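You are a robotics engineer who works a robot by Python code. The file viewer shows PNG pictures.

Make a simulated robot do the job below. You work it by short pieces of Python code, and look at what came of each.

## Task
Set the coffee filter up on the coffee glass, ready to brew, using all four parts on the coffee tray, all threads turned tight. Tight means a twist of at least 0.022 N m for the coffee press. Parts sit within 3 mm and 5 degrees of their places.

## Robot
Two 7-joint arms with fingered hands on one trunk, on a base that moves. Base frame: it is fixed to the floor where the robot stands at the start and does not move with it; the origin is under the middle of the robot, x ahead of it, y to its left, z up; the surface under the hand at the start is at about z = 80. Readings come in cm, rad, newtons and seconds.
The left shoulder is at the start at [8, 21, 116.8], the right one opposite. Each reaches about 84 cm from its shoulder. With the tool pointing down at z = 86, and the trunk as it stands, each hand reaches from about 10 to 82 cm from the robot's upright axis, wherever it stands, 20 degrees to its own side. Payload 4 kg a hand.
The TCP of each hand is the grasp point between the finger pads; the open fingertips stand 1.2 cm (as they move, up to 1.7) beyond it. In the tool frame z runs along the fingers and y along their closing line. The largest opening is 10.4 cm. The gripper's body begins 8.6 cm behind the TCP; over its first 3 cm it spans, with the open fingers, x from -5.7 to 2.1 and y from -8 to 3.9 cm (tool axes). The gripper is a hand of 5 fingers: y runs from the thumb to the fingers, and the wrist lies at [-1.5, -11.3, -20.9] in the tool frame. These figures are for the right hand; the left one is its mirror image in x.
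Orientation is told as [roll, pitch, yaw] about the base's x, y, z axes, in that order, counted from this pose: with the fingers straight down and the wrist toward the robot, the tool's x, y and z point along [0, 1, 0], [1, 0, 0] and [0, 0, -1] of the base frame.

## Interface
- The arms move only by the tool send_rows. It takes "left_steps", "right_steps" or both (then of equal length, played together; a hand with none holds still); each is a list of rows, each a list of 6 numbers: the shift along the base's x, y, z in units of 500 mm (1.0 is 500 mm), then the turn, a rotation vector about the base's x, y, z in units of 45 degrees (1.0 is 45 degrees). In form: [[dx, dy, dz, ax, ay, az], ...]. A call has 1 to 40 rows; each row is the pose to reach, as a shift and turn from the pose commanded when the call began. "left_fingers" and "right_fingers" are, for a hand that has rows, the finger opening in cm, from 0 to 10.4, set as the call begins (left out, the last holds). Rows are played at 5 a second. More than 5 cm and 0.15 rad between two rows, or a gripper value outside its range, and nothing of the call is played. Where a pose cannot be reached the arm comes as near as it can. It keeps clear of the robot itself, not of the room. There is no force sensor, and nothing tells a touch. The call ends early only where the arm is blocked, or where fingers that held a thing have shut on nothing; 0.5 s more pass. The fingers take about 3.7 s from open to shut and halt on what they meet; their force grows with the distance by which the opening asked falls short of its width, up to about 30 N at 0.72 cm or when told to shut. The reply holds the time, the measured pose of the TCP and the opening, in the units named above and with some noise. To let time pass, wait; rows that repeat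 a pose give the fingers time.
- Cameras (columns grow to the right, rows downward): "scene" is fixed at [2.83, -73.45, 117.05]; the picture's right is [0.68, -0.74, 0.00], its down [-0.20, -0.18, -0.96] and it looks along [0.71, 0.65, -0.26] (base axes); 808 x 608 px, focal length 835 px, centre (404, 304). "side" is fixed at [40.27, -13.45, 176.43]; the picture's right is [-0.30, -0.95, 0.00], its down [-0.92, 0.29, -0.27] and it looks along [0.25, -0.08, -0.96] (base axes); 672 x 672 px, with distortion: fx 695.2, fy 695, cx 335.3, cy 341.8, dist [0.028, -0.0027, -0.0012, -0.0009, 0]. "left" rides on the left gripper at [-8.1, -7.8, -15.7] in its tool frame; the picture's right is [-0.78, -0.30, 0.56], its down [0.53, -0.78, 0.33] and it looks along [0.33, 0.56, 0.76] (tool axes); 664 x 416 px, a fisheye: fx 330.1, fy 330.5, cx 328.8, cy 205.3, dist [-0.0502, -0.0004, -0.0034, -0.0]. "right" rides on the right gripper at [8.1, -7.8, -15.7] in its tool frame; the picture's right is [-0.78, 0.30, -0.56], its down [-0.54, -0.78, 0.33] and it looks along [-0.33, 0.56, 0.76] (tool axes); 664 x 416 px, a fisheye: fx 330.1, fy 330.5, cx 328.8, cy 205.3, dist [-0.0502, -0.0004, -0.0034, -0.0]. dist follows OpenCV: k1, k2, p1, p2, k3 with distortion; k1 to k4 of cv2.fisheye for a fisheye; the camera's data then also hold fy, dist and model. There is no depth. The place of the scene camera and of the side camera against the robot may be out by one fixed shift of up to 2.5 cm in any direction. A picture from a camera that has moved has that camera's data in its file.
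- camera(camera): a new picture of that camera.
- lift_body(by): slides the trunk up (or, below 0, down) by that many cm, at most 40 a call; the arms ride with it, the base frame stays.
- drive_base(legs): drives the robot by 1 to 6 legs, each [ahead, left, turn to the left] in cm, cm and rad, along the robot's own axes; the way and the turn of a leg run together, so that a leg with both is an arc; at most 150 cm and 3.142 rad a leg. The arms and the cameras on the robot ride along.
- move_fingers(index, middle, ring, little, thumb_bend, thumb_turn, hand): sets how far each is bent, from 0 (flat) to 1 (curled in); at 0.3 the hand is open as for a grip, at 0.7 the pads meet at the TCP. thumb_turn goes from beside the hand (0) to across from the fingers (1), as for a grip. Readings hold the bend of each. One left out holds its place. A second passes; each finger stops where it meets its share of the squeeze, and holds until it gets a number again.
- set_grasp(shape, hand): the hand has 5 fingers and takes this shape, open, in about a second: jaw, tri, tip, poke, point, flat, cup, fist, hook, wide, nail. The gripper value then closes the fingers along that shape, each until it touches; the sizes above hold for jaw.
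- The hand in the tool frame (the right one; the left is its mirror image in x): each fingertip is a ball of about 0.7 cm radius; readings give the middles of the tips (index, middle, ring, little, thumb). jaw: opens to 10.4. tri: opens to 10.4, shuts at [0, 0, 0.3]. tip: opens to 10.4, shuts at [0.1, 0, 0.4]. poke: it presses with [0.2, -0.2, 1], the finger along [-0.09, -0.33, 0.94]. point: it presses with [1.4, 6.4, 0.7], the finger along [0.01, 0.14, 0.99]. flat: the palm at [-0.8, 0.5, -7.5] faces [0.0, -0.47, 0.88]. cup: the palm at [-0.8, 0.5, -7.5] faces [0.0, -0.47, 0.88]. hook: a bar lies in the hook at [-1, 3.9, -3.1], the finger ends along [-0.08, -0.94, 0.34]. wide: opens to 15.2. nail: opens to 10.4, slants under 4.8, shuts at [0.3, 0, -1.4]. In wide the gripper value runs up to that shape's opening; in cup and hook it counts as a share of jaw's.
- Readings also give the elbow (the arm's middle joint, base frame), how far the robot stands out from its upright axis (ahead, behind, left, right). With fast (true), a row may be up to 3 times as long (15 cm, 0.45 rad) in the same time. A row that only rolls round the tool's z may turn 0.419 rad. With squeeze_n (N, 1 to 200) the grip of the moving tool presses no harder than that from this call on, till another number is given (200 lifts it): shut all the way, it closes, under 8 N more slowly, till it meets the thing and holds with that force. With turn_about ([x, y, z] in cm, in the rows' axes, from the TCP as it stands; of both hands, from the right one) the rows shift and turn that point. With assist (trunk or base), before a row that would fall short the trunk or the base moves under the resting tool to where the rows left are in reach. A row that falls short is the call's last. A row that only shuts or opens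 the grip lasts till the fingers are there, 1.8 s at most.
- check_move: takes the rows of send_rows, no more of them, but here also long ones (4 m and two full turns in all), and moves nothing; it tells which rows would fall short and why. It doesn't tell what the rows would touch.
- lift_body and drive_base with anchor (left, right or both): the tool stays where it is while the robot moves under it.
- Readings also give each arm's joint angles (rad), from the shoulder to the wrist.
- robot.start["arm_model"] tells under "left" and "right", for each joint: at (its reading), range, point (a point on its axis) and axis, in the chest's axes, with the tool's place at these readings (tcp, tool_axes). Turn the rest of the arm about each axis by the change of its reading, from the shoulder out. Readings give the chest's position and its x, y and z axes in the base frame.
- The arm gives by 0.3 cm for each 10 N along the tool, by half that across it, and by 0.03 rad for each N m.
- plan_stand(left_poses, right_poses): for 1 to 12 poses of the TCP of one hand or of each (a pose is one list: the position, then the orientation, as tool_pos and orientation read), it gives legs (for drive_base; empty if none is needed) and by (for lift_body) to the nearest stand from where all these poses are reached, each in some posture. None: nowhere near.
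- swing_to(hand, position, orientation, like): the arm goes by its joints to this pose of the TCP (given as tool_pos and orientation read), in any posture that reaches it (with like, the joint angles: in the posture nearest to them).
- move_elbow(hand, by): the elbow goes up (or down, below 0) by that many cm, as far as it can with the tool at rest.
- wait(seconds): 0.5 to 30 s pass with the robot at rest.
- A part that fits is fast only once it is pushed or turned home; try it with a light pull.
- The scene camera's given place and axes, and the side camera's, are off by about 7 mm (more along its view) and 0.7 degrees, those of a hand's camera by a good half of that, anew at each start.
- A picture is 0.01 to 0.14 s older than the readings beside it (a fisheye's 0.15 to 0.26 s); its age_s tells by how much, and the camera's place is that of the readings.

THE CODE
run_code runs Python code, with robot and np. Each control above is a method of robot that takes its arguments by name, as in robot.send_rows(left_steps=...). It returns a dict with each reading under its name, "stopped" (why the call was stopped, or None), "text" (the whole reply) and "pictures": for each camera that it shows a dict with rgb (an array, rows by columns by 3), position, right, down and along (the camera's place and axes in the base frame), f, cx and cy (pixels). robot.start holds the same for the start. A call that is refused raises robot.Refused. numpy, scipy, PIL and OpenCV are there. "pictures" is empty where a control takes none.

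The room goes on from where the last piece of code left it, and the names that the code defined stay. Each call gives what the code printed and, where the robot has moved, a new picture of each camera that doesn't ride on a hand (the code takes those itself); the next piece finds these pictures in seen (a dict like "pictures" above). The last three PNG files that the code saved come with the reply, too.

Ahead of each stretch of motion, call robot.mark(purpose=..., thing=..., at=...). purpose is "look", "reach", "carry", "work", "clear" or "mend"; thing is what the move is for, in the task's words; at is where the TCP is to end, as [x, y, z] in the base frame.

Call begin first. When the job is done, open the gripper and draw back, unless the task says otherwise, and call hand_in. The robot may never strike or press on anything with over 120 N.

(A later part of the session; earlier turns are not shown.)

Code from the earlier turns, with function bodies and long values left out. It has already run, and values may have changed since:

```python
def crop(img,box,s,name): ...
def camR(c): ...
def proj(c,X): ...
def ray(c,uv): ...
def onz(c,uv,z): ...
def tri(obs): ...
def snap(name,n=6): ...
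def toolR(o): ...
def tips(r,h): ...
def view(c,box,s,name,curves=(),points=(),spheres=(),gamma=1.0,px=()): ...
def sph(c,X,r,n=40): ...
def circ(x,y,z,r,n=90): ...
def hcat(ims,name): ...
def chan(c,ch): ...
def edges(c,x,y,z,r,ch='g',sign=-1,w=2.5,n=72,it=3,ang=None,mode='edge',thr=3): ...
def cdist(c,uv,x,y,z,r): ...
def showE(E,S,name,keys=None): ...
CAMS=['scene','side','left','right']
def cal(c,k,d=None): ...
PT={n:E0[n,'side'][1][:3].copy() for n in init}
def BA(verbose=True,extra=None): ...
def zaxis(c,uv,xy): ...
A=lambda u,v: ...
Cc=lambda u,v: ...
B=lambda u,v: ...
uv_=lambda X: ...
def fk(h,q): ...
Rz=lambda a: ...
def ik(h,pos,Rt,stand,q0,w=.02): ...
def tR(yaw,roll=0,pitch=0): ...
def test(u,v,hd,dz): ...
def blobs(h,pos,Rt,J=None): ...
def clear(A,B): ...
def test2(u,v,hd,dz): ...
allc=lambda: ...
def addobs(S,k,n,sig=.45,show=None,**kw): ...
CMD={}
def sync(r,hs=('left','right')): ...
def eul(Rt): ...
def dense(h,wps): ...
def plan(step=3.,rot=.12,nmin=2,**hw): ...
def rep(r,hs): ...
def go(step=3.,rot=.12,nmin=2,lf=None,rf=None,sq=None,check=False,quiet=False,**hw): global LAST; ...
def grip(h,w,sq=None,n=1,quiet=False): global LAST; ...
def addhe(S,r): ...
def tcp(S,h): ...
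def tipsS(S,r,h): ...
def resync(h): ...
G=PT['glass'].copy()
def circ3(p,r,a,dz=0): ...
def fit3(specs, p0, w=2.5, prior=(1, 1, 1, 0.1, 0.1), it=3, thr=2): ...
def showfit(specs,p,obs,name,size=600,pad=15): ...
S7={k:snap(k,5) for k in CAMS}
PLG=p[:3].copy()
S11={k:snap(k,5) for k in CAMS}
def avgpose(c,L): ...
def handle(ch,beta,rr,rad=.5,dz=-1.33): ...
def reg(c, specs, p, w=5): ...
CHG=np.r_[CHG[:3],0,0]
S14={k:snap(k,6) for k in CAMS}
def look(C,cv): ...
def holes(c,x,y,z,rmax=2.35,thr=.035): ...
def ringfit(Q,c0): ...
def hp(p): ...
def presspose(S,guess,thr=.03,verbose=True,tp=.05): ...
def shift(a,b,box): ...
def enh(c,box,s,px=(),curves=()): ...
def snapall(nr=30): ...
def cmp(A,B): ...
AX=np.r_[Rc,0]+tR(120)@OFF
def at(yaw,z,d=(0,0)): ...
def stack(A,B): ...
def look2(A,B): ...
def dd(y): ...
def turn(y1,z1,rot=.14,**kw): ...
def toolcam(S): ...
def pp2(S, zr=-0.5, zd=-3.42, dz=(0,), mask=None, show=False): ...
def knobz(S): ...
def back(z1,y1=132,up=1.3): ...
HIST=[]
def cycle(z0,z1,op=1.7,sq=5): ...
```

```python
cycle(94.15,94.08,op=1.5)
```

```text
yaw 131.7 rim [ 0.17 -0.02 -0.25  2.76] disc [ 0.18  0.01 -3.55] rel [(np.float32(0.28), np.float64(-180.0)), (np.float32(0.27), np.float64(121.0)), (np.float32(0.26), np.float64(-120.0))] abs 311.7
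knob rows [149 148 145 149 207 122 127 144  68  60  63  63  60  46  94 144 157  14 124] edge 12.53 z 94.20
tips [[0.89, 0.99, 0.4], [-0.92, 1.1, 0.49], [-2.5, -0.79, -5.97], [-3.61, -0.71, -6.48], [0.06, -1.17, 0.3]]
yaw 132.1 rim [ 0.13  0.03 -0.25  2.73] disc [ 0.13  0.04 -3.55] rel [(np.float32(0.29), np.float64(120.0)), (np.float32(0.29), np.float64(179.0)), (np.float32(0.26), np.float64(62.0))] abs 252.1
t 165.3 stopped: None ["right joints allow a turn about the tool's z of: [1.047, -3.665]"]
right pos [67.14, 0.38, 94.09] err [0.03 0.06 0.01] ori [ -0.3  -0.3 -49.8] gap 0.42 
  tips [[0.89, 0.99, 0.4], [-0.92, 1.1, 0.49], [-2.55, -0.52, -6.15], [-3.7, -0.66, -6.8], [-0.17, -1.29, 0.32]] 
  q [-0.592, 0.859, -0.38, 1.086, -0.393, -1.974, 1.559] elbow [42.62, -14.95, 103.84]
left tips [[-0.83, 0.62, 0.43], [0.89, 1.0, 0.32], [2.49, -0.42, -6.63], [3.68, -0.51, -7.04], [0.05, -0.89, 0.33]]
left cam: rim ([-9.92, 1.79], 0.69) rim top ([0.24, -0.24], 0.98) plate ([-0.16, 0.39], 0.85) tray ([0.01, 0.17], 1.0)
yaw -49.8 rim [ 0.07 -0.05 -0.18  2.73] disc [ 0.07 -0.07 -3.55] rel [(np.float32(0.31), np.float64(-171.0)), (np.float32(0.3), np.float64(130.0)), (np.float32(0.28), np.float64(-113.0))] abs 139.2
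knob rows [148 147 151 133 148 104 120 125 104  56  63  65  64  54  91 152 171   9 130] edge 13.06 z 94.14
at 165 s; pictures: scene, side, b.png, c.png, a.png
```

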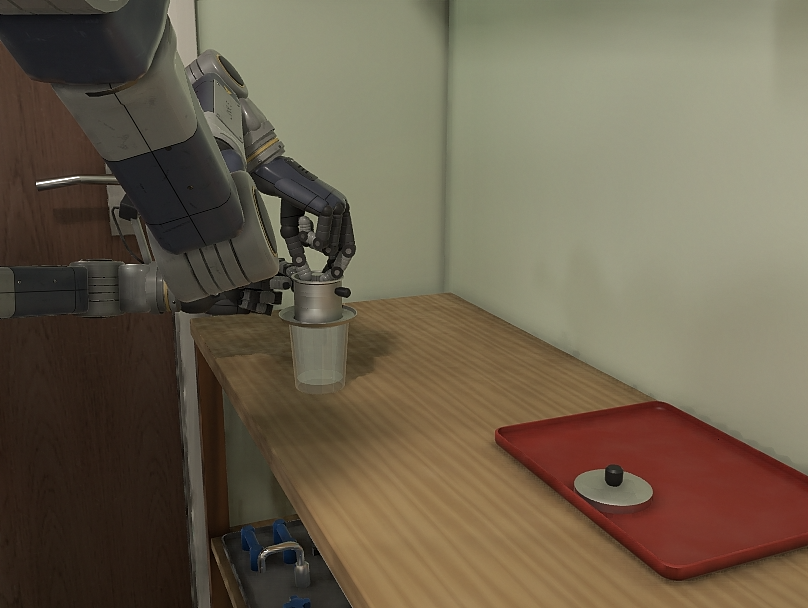

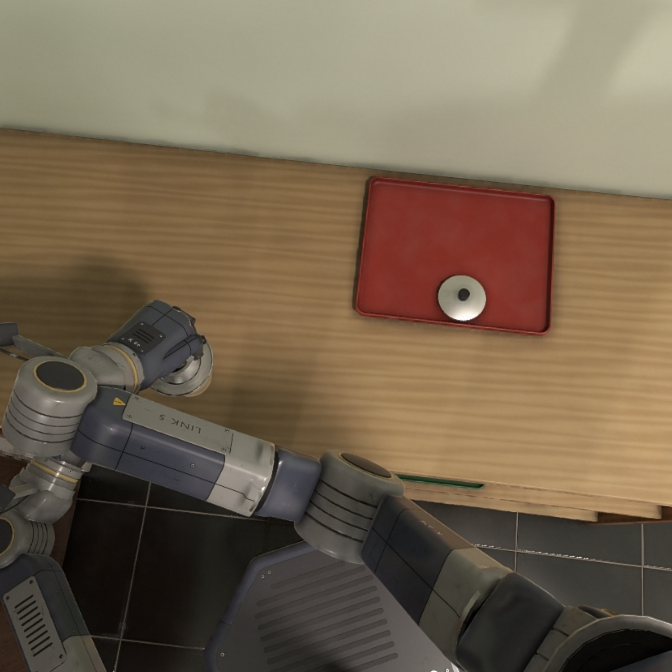

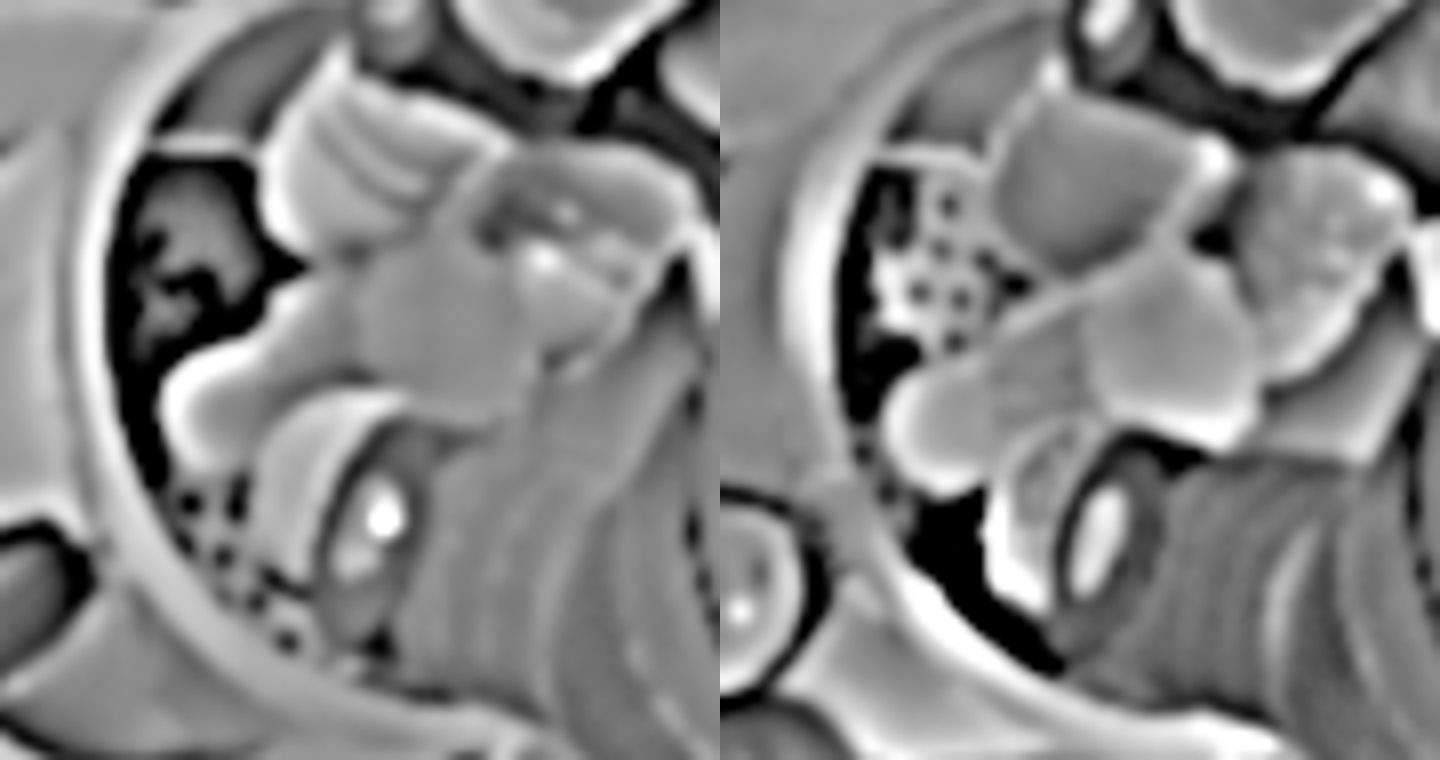

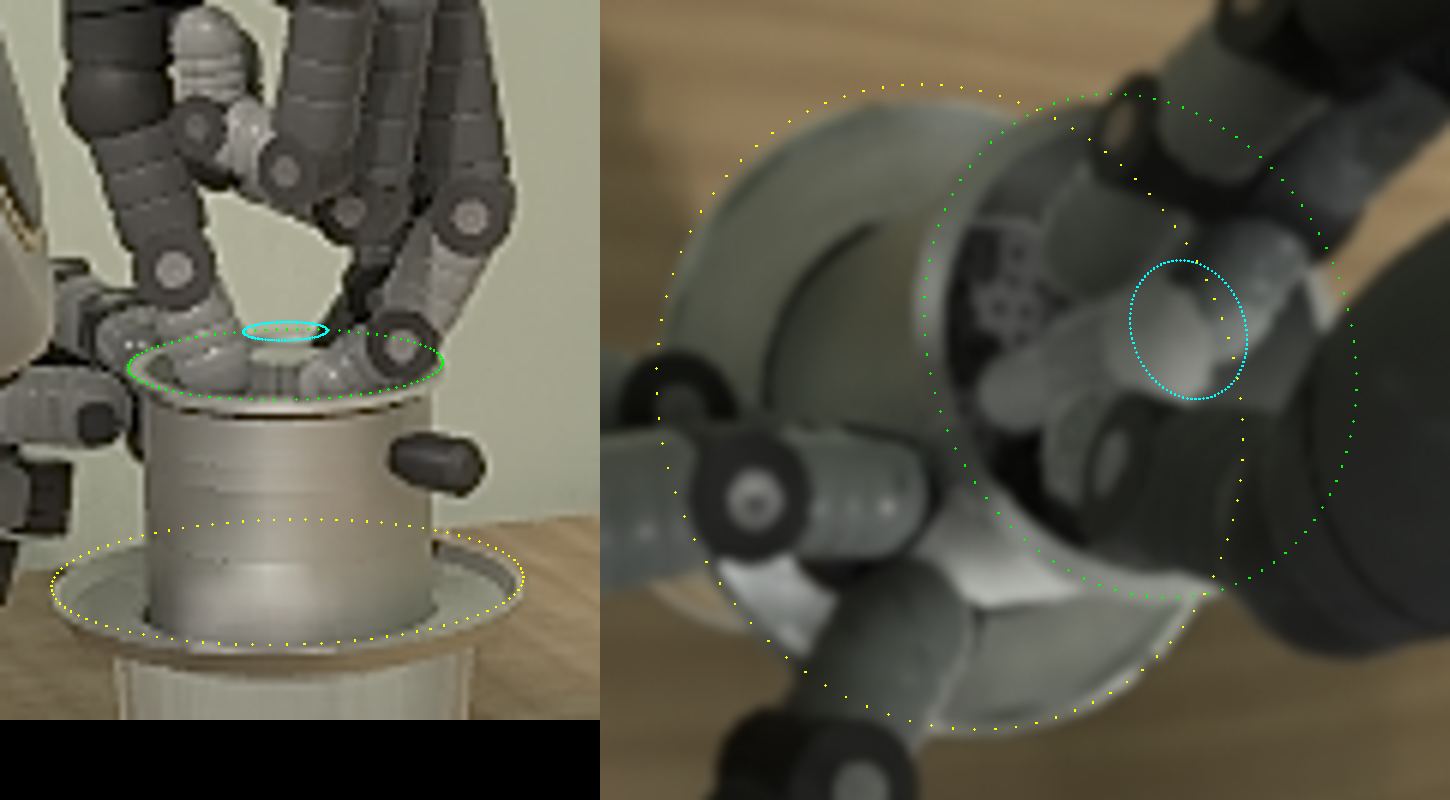

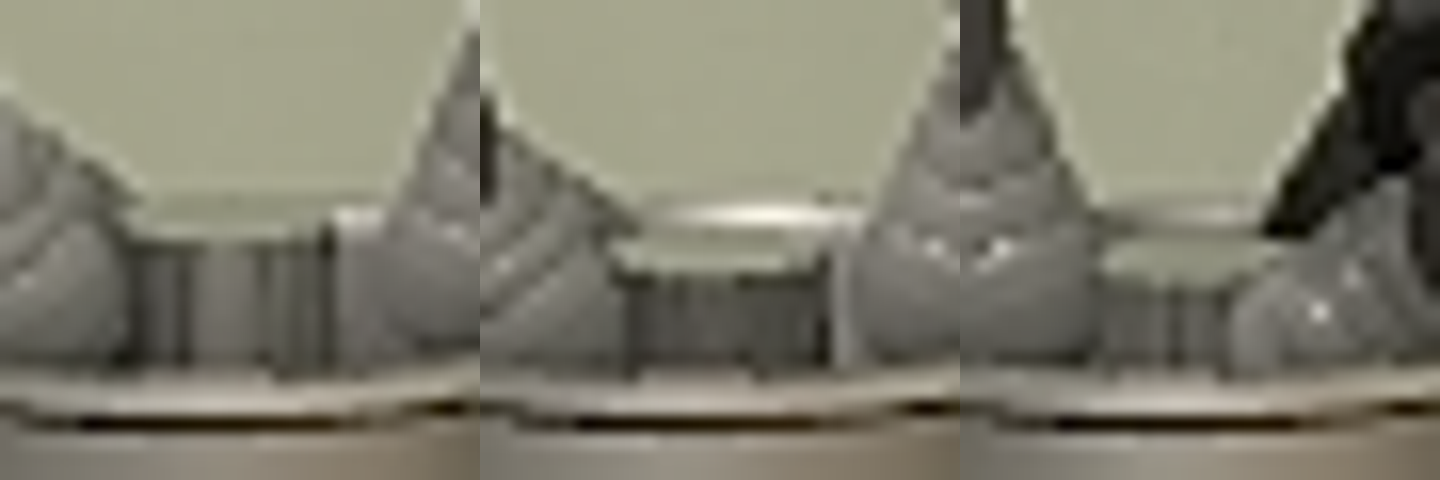

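```python
robot.mark(purpose='work',thing='coffee press: new grip to turn it tight',at=[float(AX[0]),float(AX[1]),94.1])
grip('right',1.5,quiet=True); back(94.1)
A=snapall(); pp2(A,zr=-.2,zd=-3.55); knobz(A)
robot.mark(purpose='work',thing='coffee press: turn it tight',at=[float(AX[0]),float(AX[1]),94.05])
r=grip('right',0,sq=5,quiet=True); print('tips',r['right_fingertips'])
B=snapall(); pp2(B,zr=-.2,zd=-3.55)
r=turn(95,94.08,rot=.12); print('left tips',r['left_fingertips'])
C=snapall(); stack(B,C); look2(B,C); pp2(C,zr=-.18,zd=-3.55); knobz(C)
T9=[A,B,C]
```

```text
yaw 131.8 rim [ 0.11 -0.12 -0.2   2.8 ] disc [ 0.1  -0.06 -3.55] rel [(np.float32(0.24), np.float64(65.0)), (np.float32(0.24), np.float64(7.0)), (np.float32(0.22), np.float64(-53.0))] abs 196.8
knob rows [148 147 143 149 215 141 118 130 110  55  64  64  63  53  98 151 165  14 122] edge 9.48 z 94.57
tips [[0.95, 1.03, 0.34], [-0.82, 1.17, 0.44], [-2.39, -0.77, -5.98], [-3.54, -0.85, -6.53], [0.05, -1.15, 0.32]]
yaw 131.8 rim [ 0.15 -0.03 -0.2   2.73] disc [ 0.13 -0.05 -3.55] rel [(np.float32(0.26), np.float64(65.0)), (np.float32(0.26), np.float64(7.0)), (np.float32(0.24), np.float64(-53.0))] abs 196.8
t 176.6 stopped: None ["right joints allow a turn about the tool's z of: [3.665, -1.222]"]
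right pos [67.11, 0.01, 94.02] err [ 0.06  0.05 -0.06] ori [ 0.2 -0.5 95. ] gap 0.85 
  tips [[0.95, 1.03, 0.34], [-0.84, 1.2, 0.34], [-2.45, -0.63, -6.17], [-3.59, -0.65, -6.66], [-0.1, -1.17, 0.32]] 
  q [-0.035, 0.855, -0.529, 1.138, 0.991, -1.569, -1.023] elbow [45.9, -26.23, 103.56]
left tips [[-0.83, 0.62, 0.43], [0.89, 1.0, 0.32], [2.49, -0.42, -6.63], [3.68, -0.51, -7.04], [0.05, -0.89, 0.33]]
left cam: rim ([-9.0, 0.77], 0.67) rim top ([-4.23, -4.45], 0.72) plate ([-0.33, -0.47], 0.94) tray ([-0.12, -0.17], 0.97)
yaw 95.1 rim [ 0.17  0.07 -0.18  2.72] disc [ 0.16  0.05 -3.55] rel [(np.float32(0.32), np.float64(25.0)), (np.float32(0.31), np.float64(-34.0)), (np.float32(0.31), np.float64(84.0))] abs 120.1
knob rows [89 90 92 92 93 94 93 93 94 93 93 94 91 84 80 75 69 66 60] edge 17.32 z 93.63
at 177 s; pictures: scene, side, a.png, b.png, c.png
```

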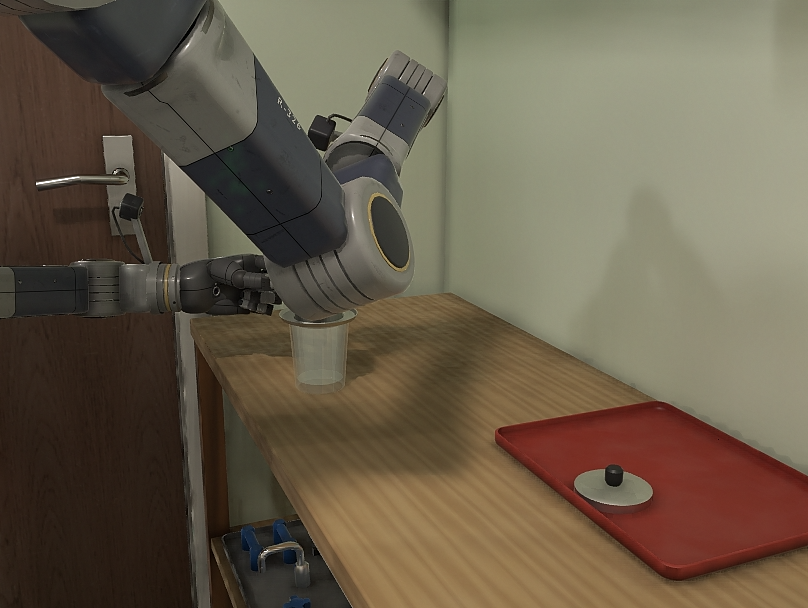

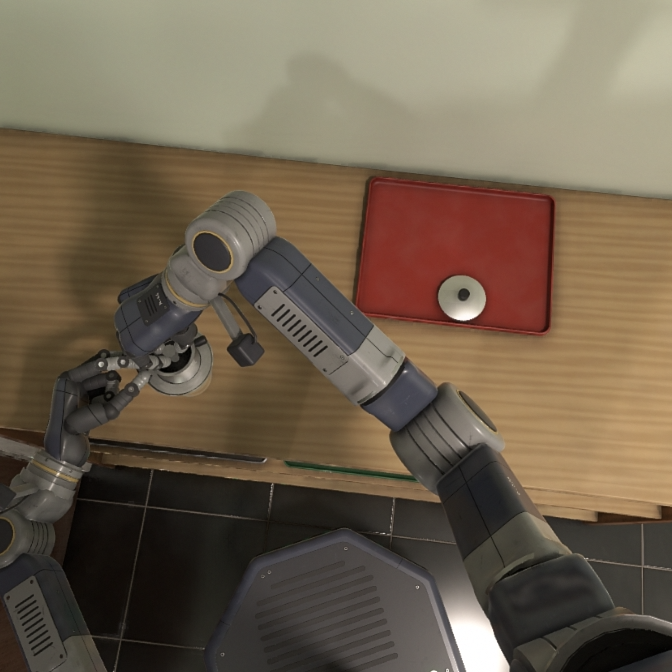

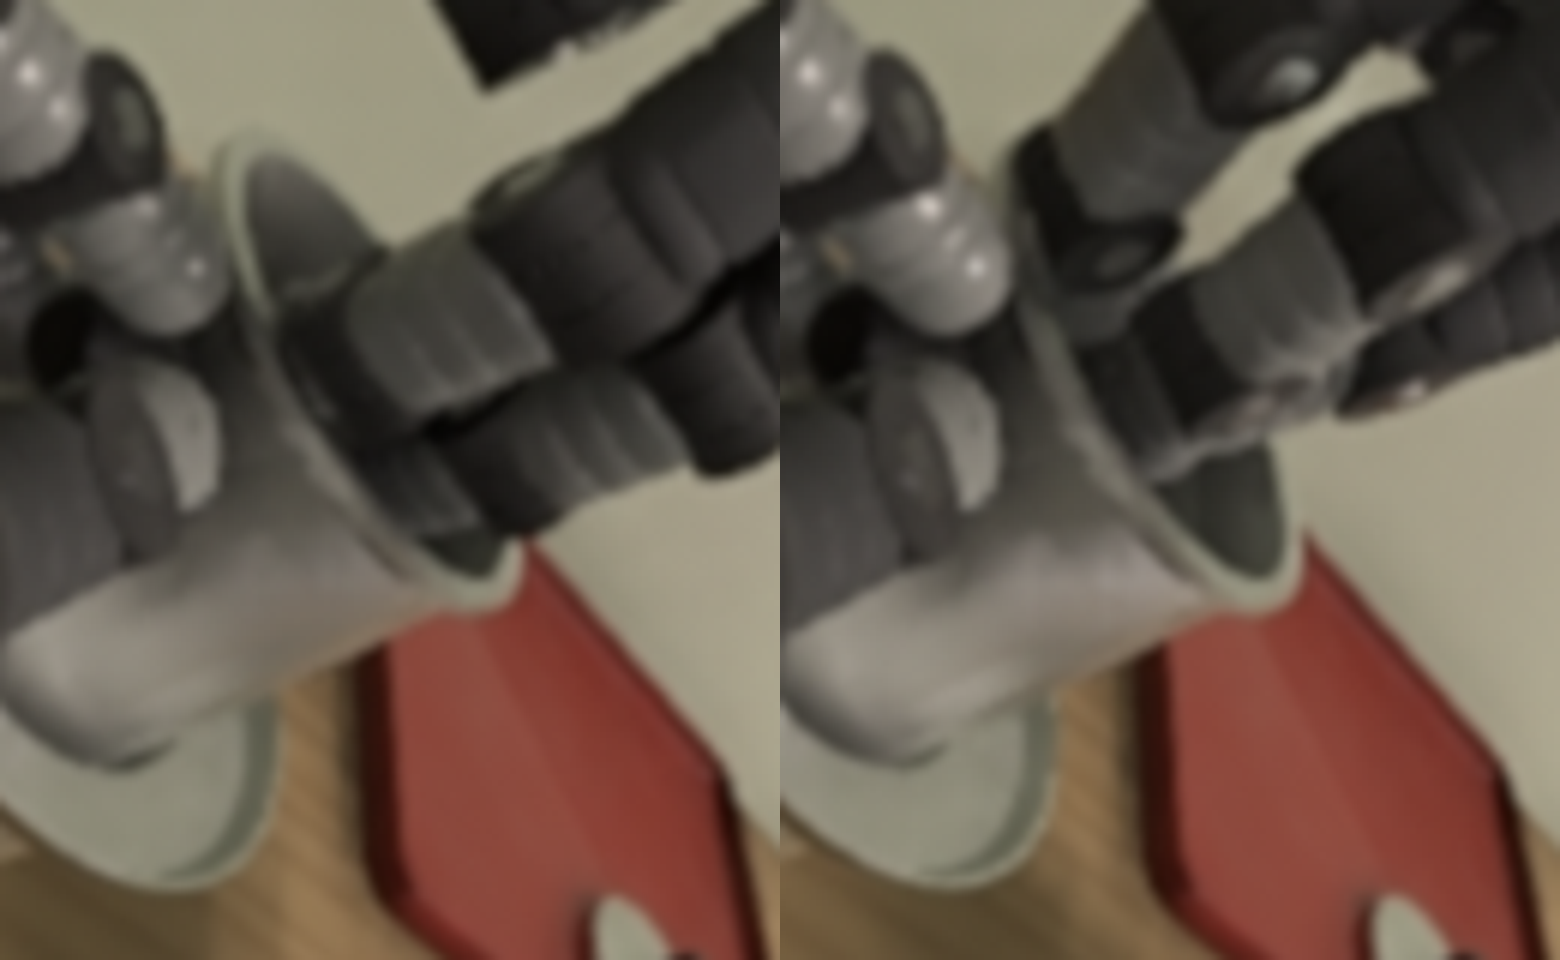

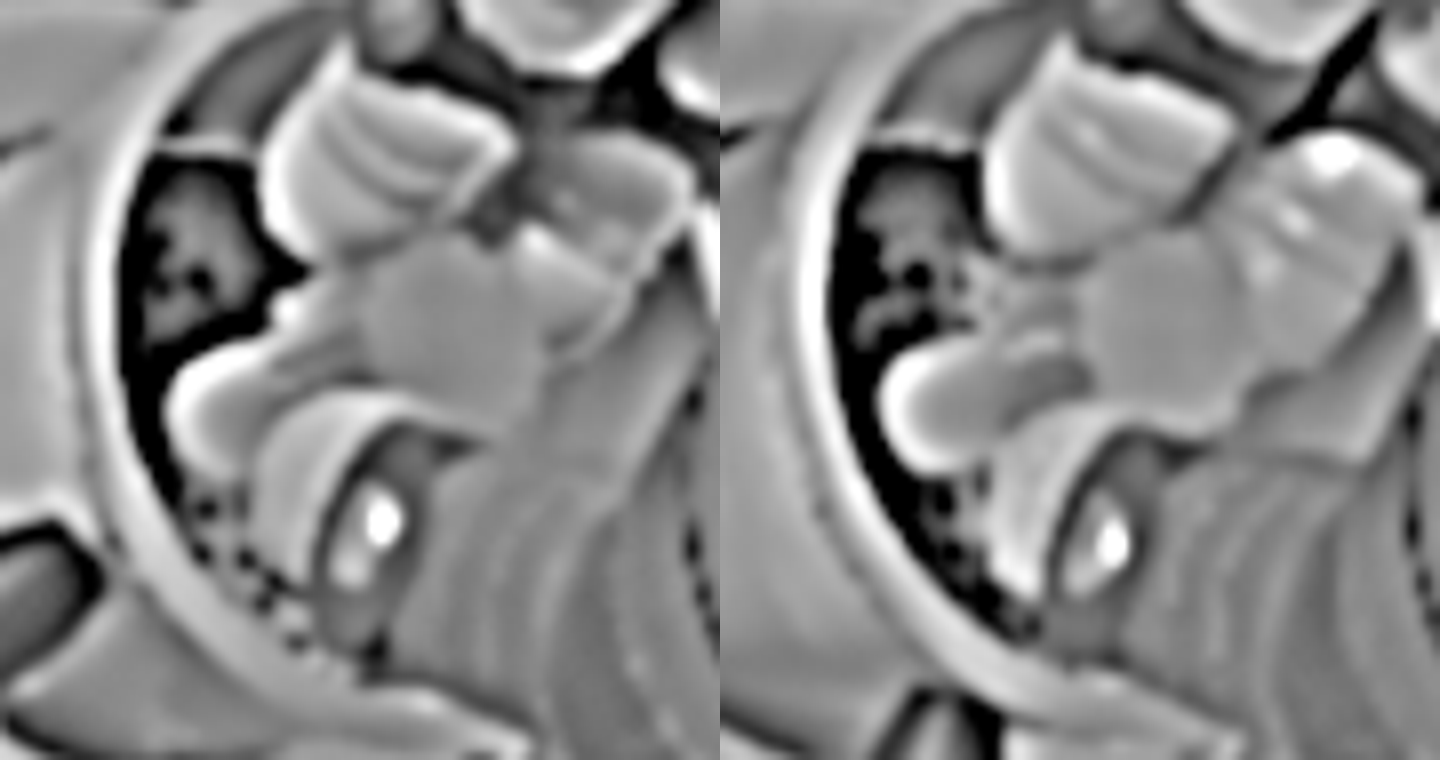

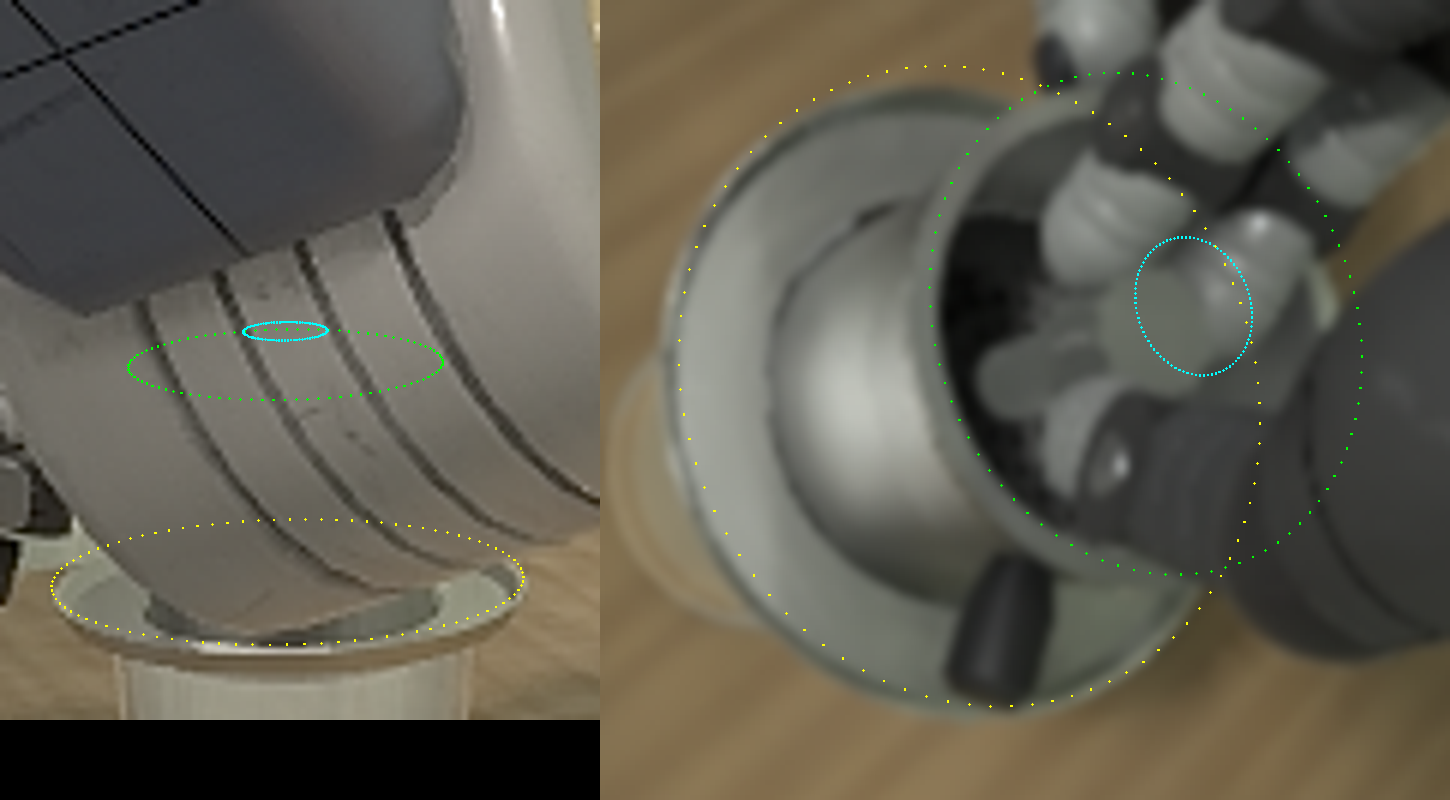

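```python
r=grip('right',0,sq=9)
B2=snapall(); pp2(B2,zr=-.18,zd=-3.55)
r=turn(60,94.06,rot=.1); print('left tips',r['left_fingertips'])
C2_=snapall(); stack(B2,C2_); look2(B2,C2_); pp2(C2_,zr=-.16,zd=-3.55)
```

```text
t 177.3 stopped: None ["right joints allow a turn about the tool's z of: [3.665, -1.222]"]
right pos [67.03, -0.13, 94.1] err [-0.02 -0.09  0.02] ori [ 0.2 -0.5 95.1] gap 0.76 
  tips [[0.95, 1.03, 0.34], [-0.91, 1.09, 0.43], [-2.52, -0.53, -6.53], [-3.68, -0.59, -7.02], [0.04, -1.24, 0.32]] 
  q [-0.037, 0.855, -0.527, 1.14, 0.991, -1.571, -1.023] elbow [45.9, -26.23, 103.56]
yaw 95.2 rim [ 0.14  0.13 -0.18  2.72] disc [ 0.17  0.1  -3.55] rel [(np.float32(0.33), np.float64(-94.0)), (np.float32(0.33), np.float64(-36.0)), (np.float32(0.32), np.float64(23.0))] abs 1.2
t 179.1 stopped: None ["right joints allow a turn about the tool's z of: [2.967, -1.745]"]
right pos [66.95, -0.03, 94.1] err [-0.05 -0.08  0.04] ori [ 0.1 -0.3 60.3] gap 0.71 
  tips [[0.92, 1.03, 0.38], [-0.93, 0.95, 0.42], [-2.54, -0.34, -6.56], [-3.73, -0.47, -6.98], [-0.2, -1.13, 0.25]] 
  q [-0.037, 0.668, -0.527, 1.45, 0.611, -1.421, -0.386] elbow [41.58, -26.51, 100.36]
left tips [[-0.91, 0.63, 0.44], [0.89, 1.0, 0.32], [2.49, -0.42, -6.63], [3.68, -0.51, -7.04], [0.05, -0.89, 0.33]]
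left cam: rim ([0.31, 0.82], 0.93) rim top ([4.18, -8.67], 0.88) plate ([0.35, 0.3], 0.88) tray ([0.17, 0.41], 0.97)
yaw 60.2 rim [ 0.15  0.12 -0.16  2.73] disc [ 0.12  0.12 -3.55] rel [(np.float32(0.48), np.float64(58.0)), (np.float32(0.46), np.float64(-1.0)), (np.float32(0.45), np.float64(116.0))] abs 118.2
at 179 s; pictures: scene, side, a.png, b.png, c.png
```

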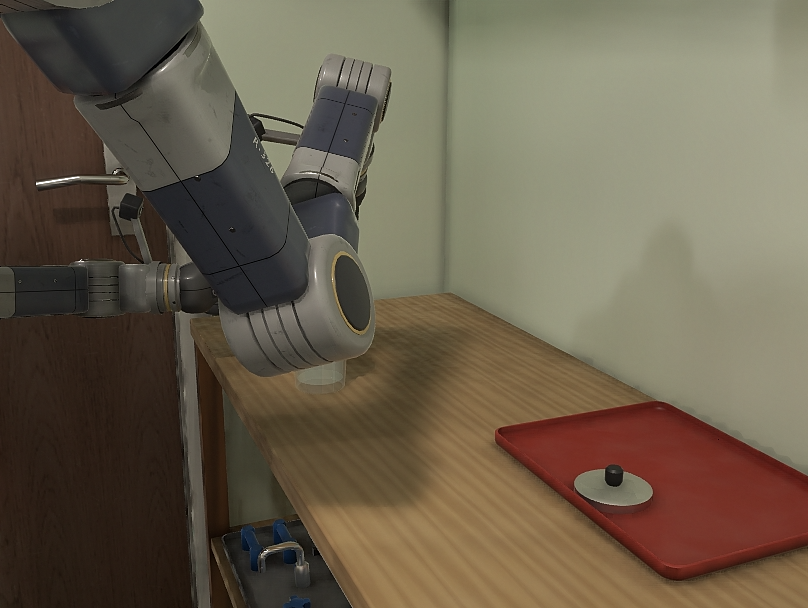

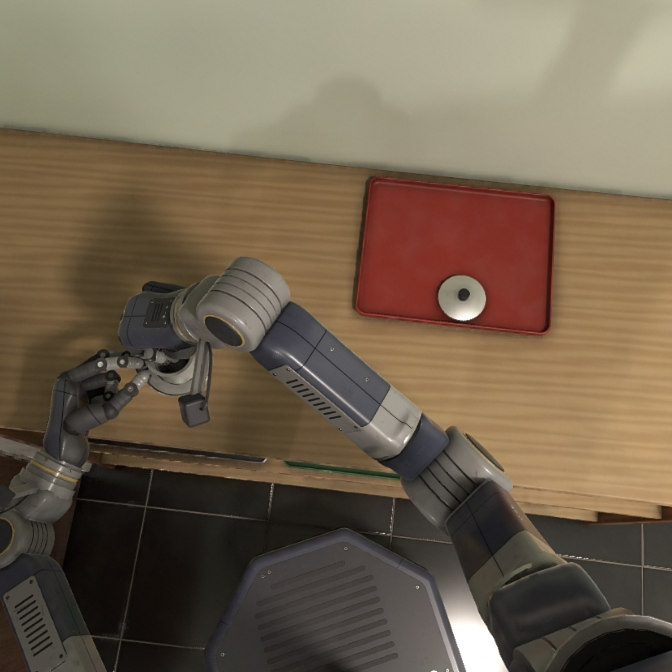

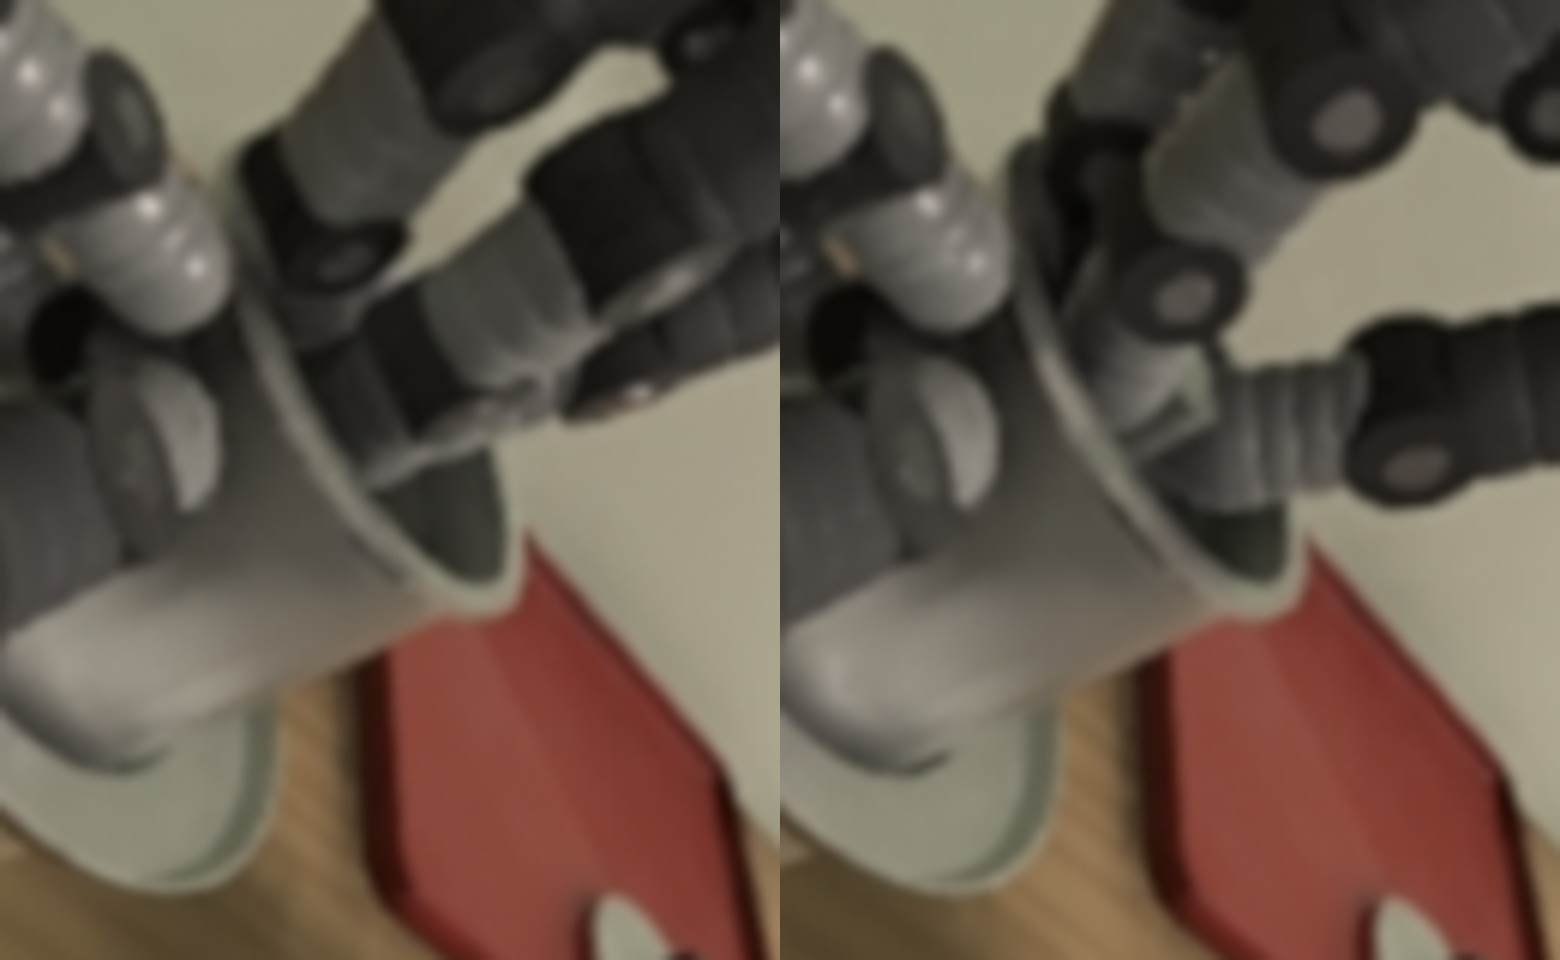

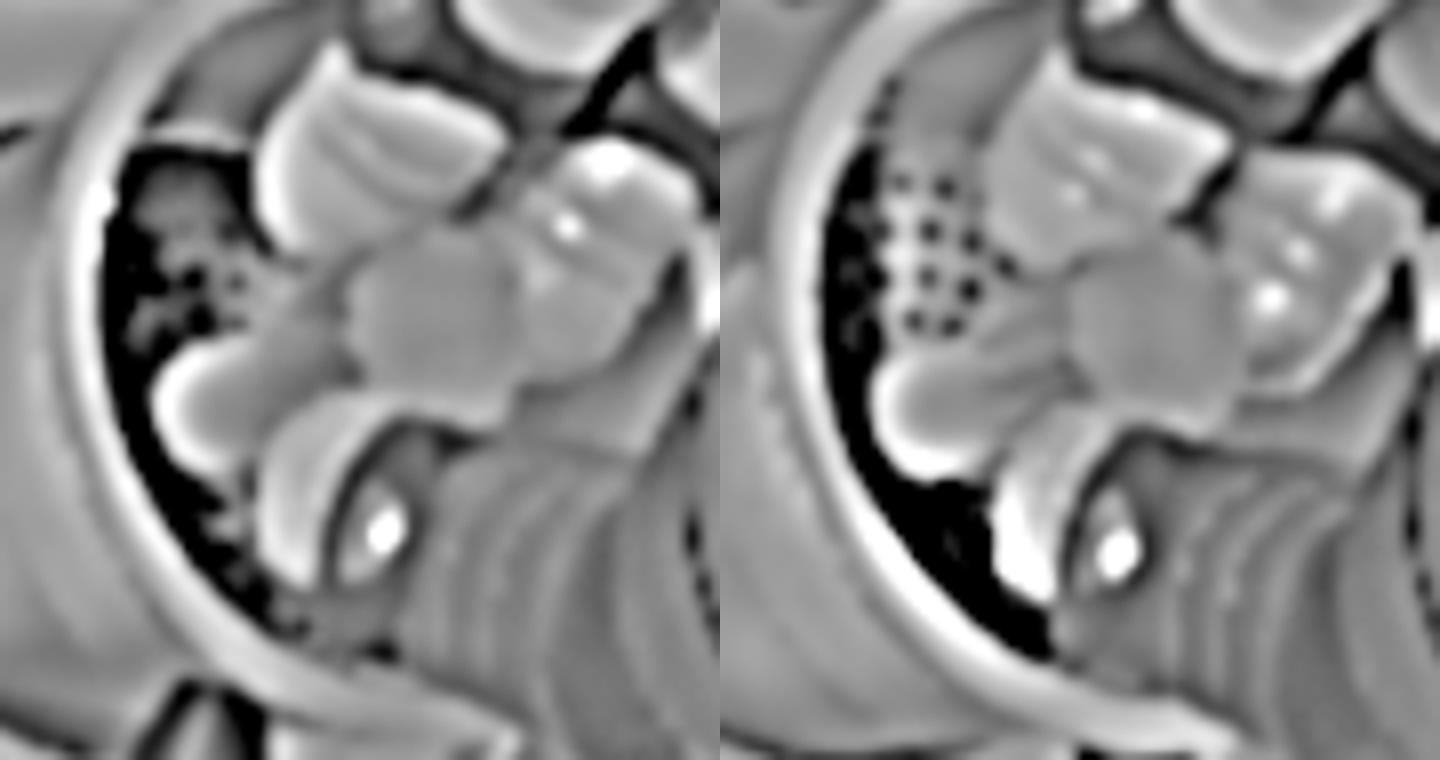

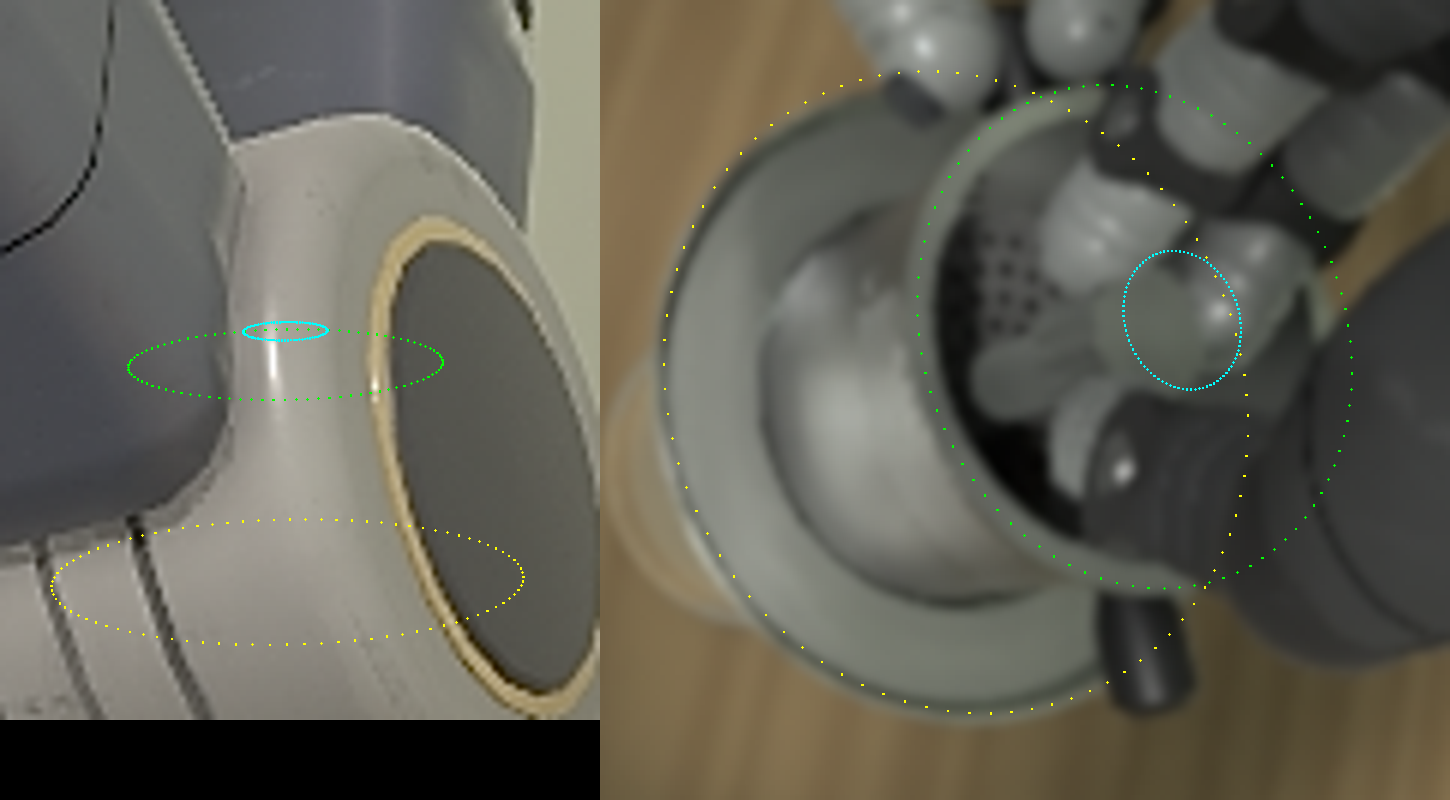

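```python
Sb={k:snap(k,20) for k in('side','left')}
robot.mark(purpose='clear',thing='coffee press',at=[float(AX[0]),float(AX[1]),98.])
grip('right',1.5)
Sc={k:snap(k,20) for k in('side','left','right')}
print('left hand in side cam',shift(Sb['side'],Sc['side'],(50,375,95,445)),'wrist',shift(Sb['side'],Sc['side'],(20,450,95,520)),'tray in left',shift(Sb['left'],Sc['left'],(378,330,450,385)))
pp2(Sc,zr=-.16,zd=-3.55)
for S in (S11,C,Sc):
    sp=[(cal(S['side'],'side'),4.66,0,[(130,265)],'br',-1)]
    p,o=fit3(sp,PLG,w=2,prior=(1,1,1e-3,1e-4,1e-4))
hcat([view(cal(S['side'],'side'),(130,320,220,405),6,None,curves=[circ(*PLG,4.66)],gamma=.8) for S in(S11,Sc)],'a.png')
```

```text
t 180.4 stopped: None ["right joints allow a turn about the tool's z of: [2.967, -1.745]"]
right pos [66.94, 0.07, 94.19] err [-0.06  0.02  0.13] ori [ 0.2 -0.3 60.1] gap 1.34 
  tips [[0.9, 1.4, 0.4], [-0.88, 1.46, 0.45], [-2.54, -0.34, -6.56], [-3.73, -0.47, -6.98], [-0.25, -1.53, 0.27]] 
  q [-0.037, 0.668, -0.527, 1.452, 0.609, -1.421, -0.382] elbow [41.58, -26.51, 100.36]
left hand in side cam ([0.42, 0.16], 0.99) wrist ([0.29, 0.15], 0.99) tray in left ([-0.12, -0.48], 1.0)
yaw 60.1 rim [ 0.15  0.04 -0.16  2.75] disc [ 0.16  0.05 -3.55] rel [(np.float32(0.43), np.float64(62.0)), (np.float32(0.41), np.float64(120.0)), (np.float32(0.4), np.float64(2.0))] abs 122.1
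fit [67.22  0.54 89.52] tilt [0. 0.] n [33] mad 0.22
fit [67.33  0.09 89.52] tilt [-0. -0.] n [33] mad 0.31
fit [67.01  0.15 89.52] tilt [0. 0.] n [25] mad 0.12
at 180 s; pictures: scene, side, a.png
```

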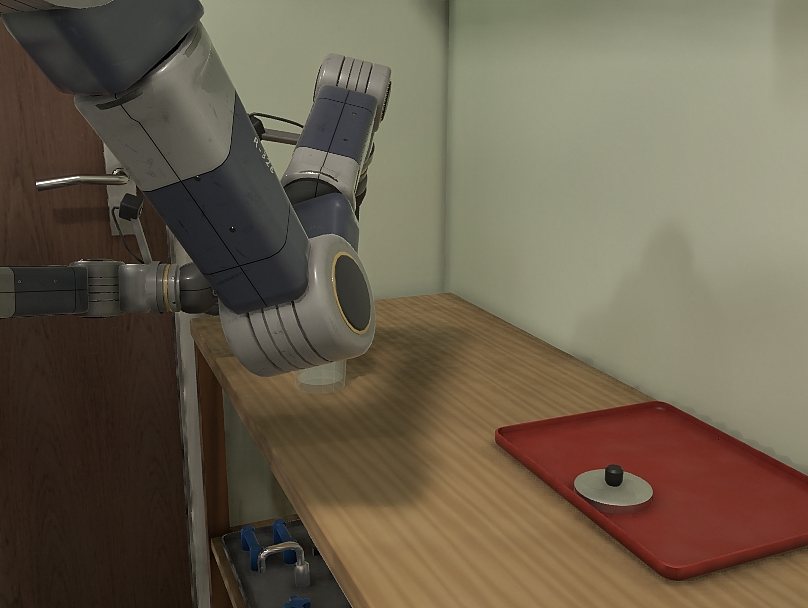

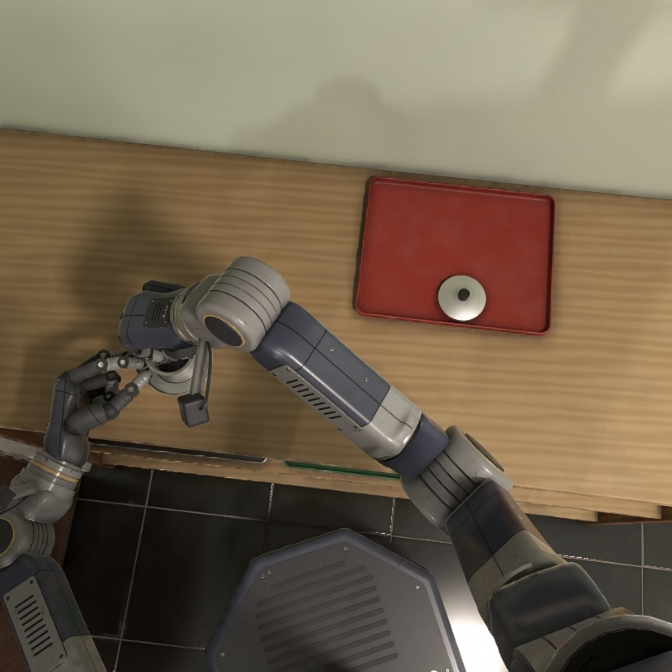

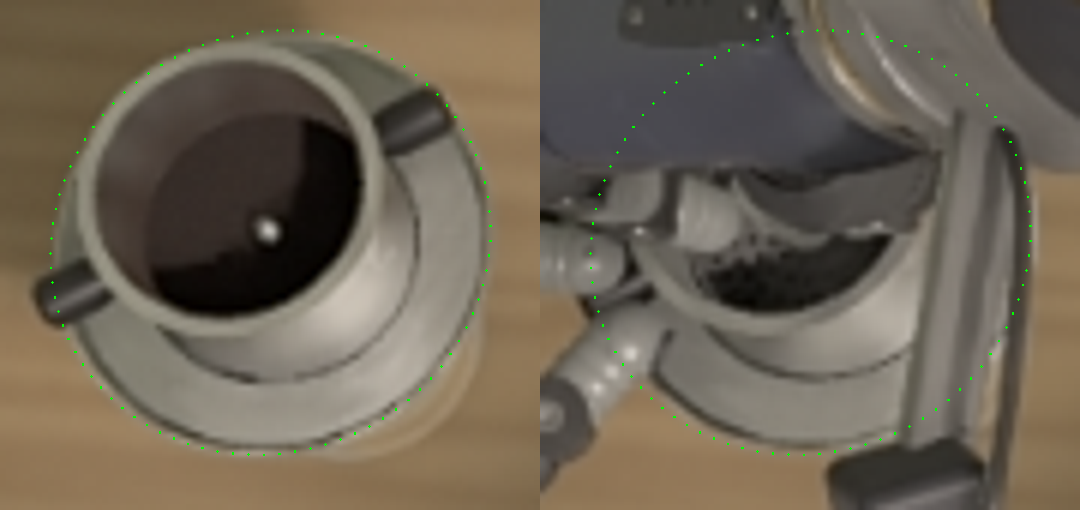

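```python
LD=PT['lid'].copy()
robot.mark(purpose='reach',thing='filter lid on the coffee tray',at=[float(LD[0]),float(LD[1]),83.])
c0=CMD['right'][0].copy()
go(step=1.2,right=[[c0[0],c0[1],96.5,0,0,60]],quiet=True)
r30=go(step=3.2,rf=3.0,right=[[67,-6,98.5,0,0,54],[66.2,-36.5,90,0,0,22],[LD[0]-.07,LD[1]+.05,85.3,0,0,20]])
S30={k:snap(k,10) for k in CAMS}; C30={k:cal(S30[k],k) for k in CAMS}
c,yaw=toolcam(S30); print('lid in tool (y,x)',edges(c,0.1,0,-4.1,3.45,w=4,ang=[(300,150)])[1:])
sp=[(C30['side'],3.08,0,None,'rgb',0),(C30['side'],2.68,0,None,'g',1)]
p,o=fit3(sp,CHG[:3],w=2.5,prior=(1,1,1e-3,1e-4,1e-4))
for S in(S7,S11,S30):
    sp=[(cal(S['side'],'side'),4.66,0,[(140,195),(255,350)],'br',-1)]
    p,o=fit3(sp,PLG,w=2.5,prior=(1,1,1e-3,1e-4,1e-4))
cv=[circ(*PLG,4.66),circ(*CHG[:3],3.07),circ(G[0],G[1],80.2,3.05)]
hcat([view(cal(S['side'],'side'),(130,320,220,405),8,None,curves=cv,gamma=.8) for S in(S11,S30)],'a.png')
hcat([view(cal(S['scene'],'scene'),(270,260,370,400),5,None,curves=cv,gamma=.8) for S in(S14,HIST[-1][2],S30)],'b.png')
view(C30['right'],(200,150,430,370),4,'c.png',curves=[circ(*LD,3.42),circ(LD[0],LD[1],83.03,.7)],gamma=.7)
```

```text
t 186.0 stopped: None ["right joints allow a turn about the tool's z of: [3.84, -2.443]"]
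right pos [66.28, -40.0, 85.45] err [ 0.21 -0.04  0.15] ori [ 0.2 -0.3 20.2] gap 2.93 
  tips [[0.9, 2.18, 0.37], [-0.75, 2.23, 0.39], [-2.54, -0.66, -5.48], [-3.64, -0.77, -6.19], [-0.01, -2.31, 0.25]] 
  q [0.675, 0.361, -0.168, 1.496, 0.546, -1.407, -0.824] elbow [30.99, -31.95, 96.34]
lid in tool (y,x) (array([ 0.03601471,  0.12546049, -4.1       ,  3.44106425]), 0.1633722160820762)
fit [67.03  0.01 93.95] tilt [ 0. -0.] n [86, 89] mad 0.2
fit [67.08  0.28 89.52] tilt [-0. -0.] n [37] mad 0.13
fit [67.04  0.2  89.52] tilt [-0. -0.] n [31] mad 0.21
fit [67.1   0.03 89.52] tilt [0. 0.] n [29] mad 0.18
at 186 s; pictures: scene, side, a.png, b.png, c.png
```

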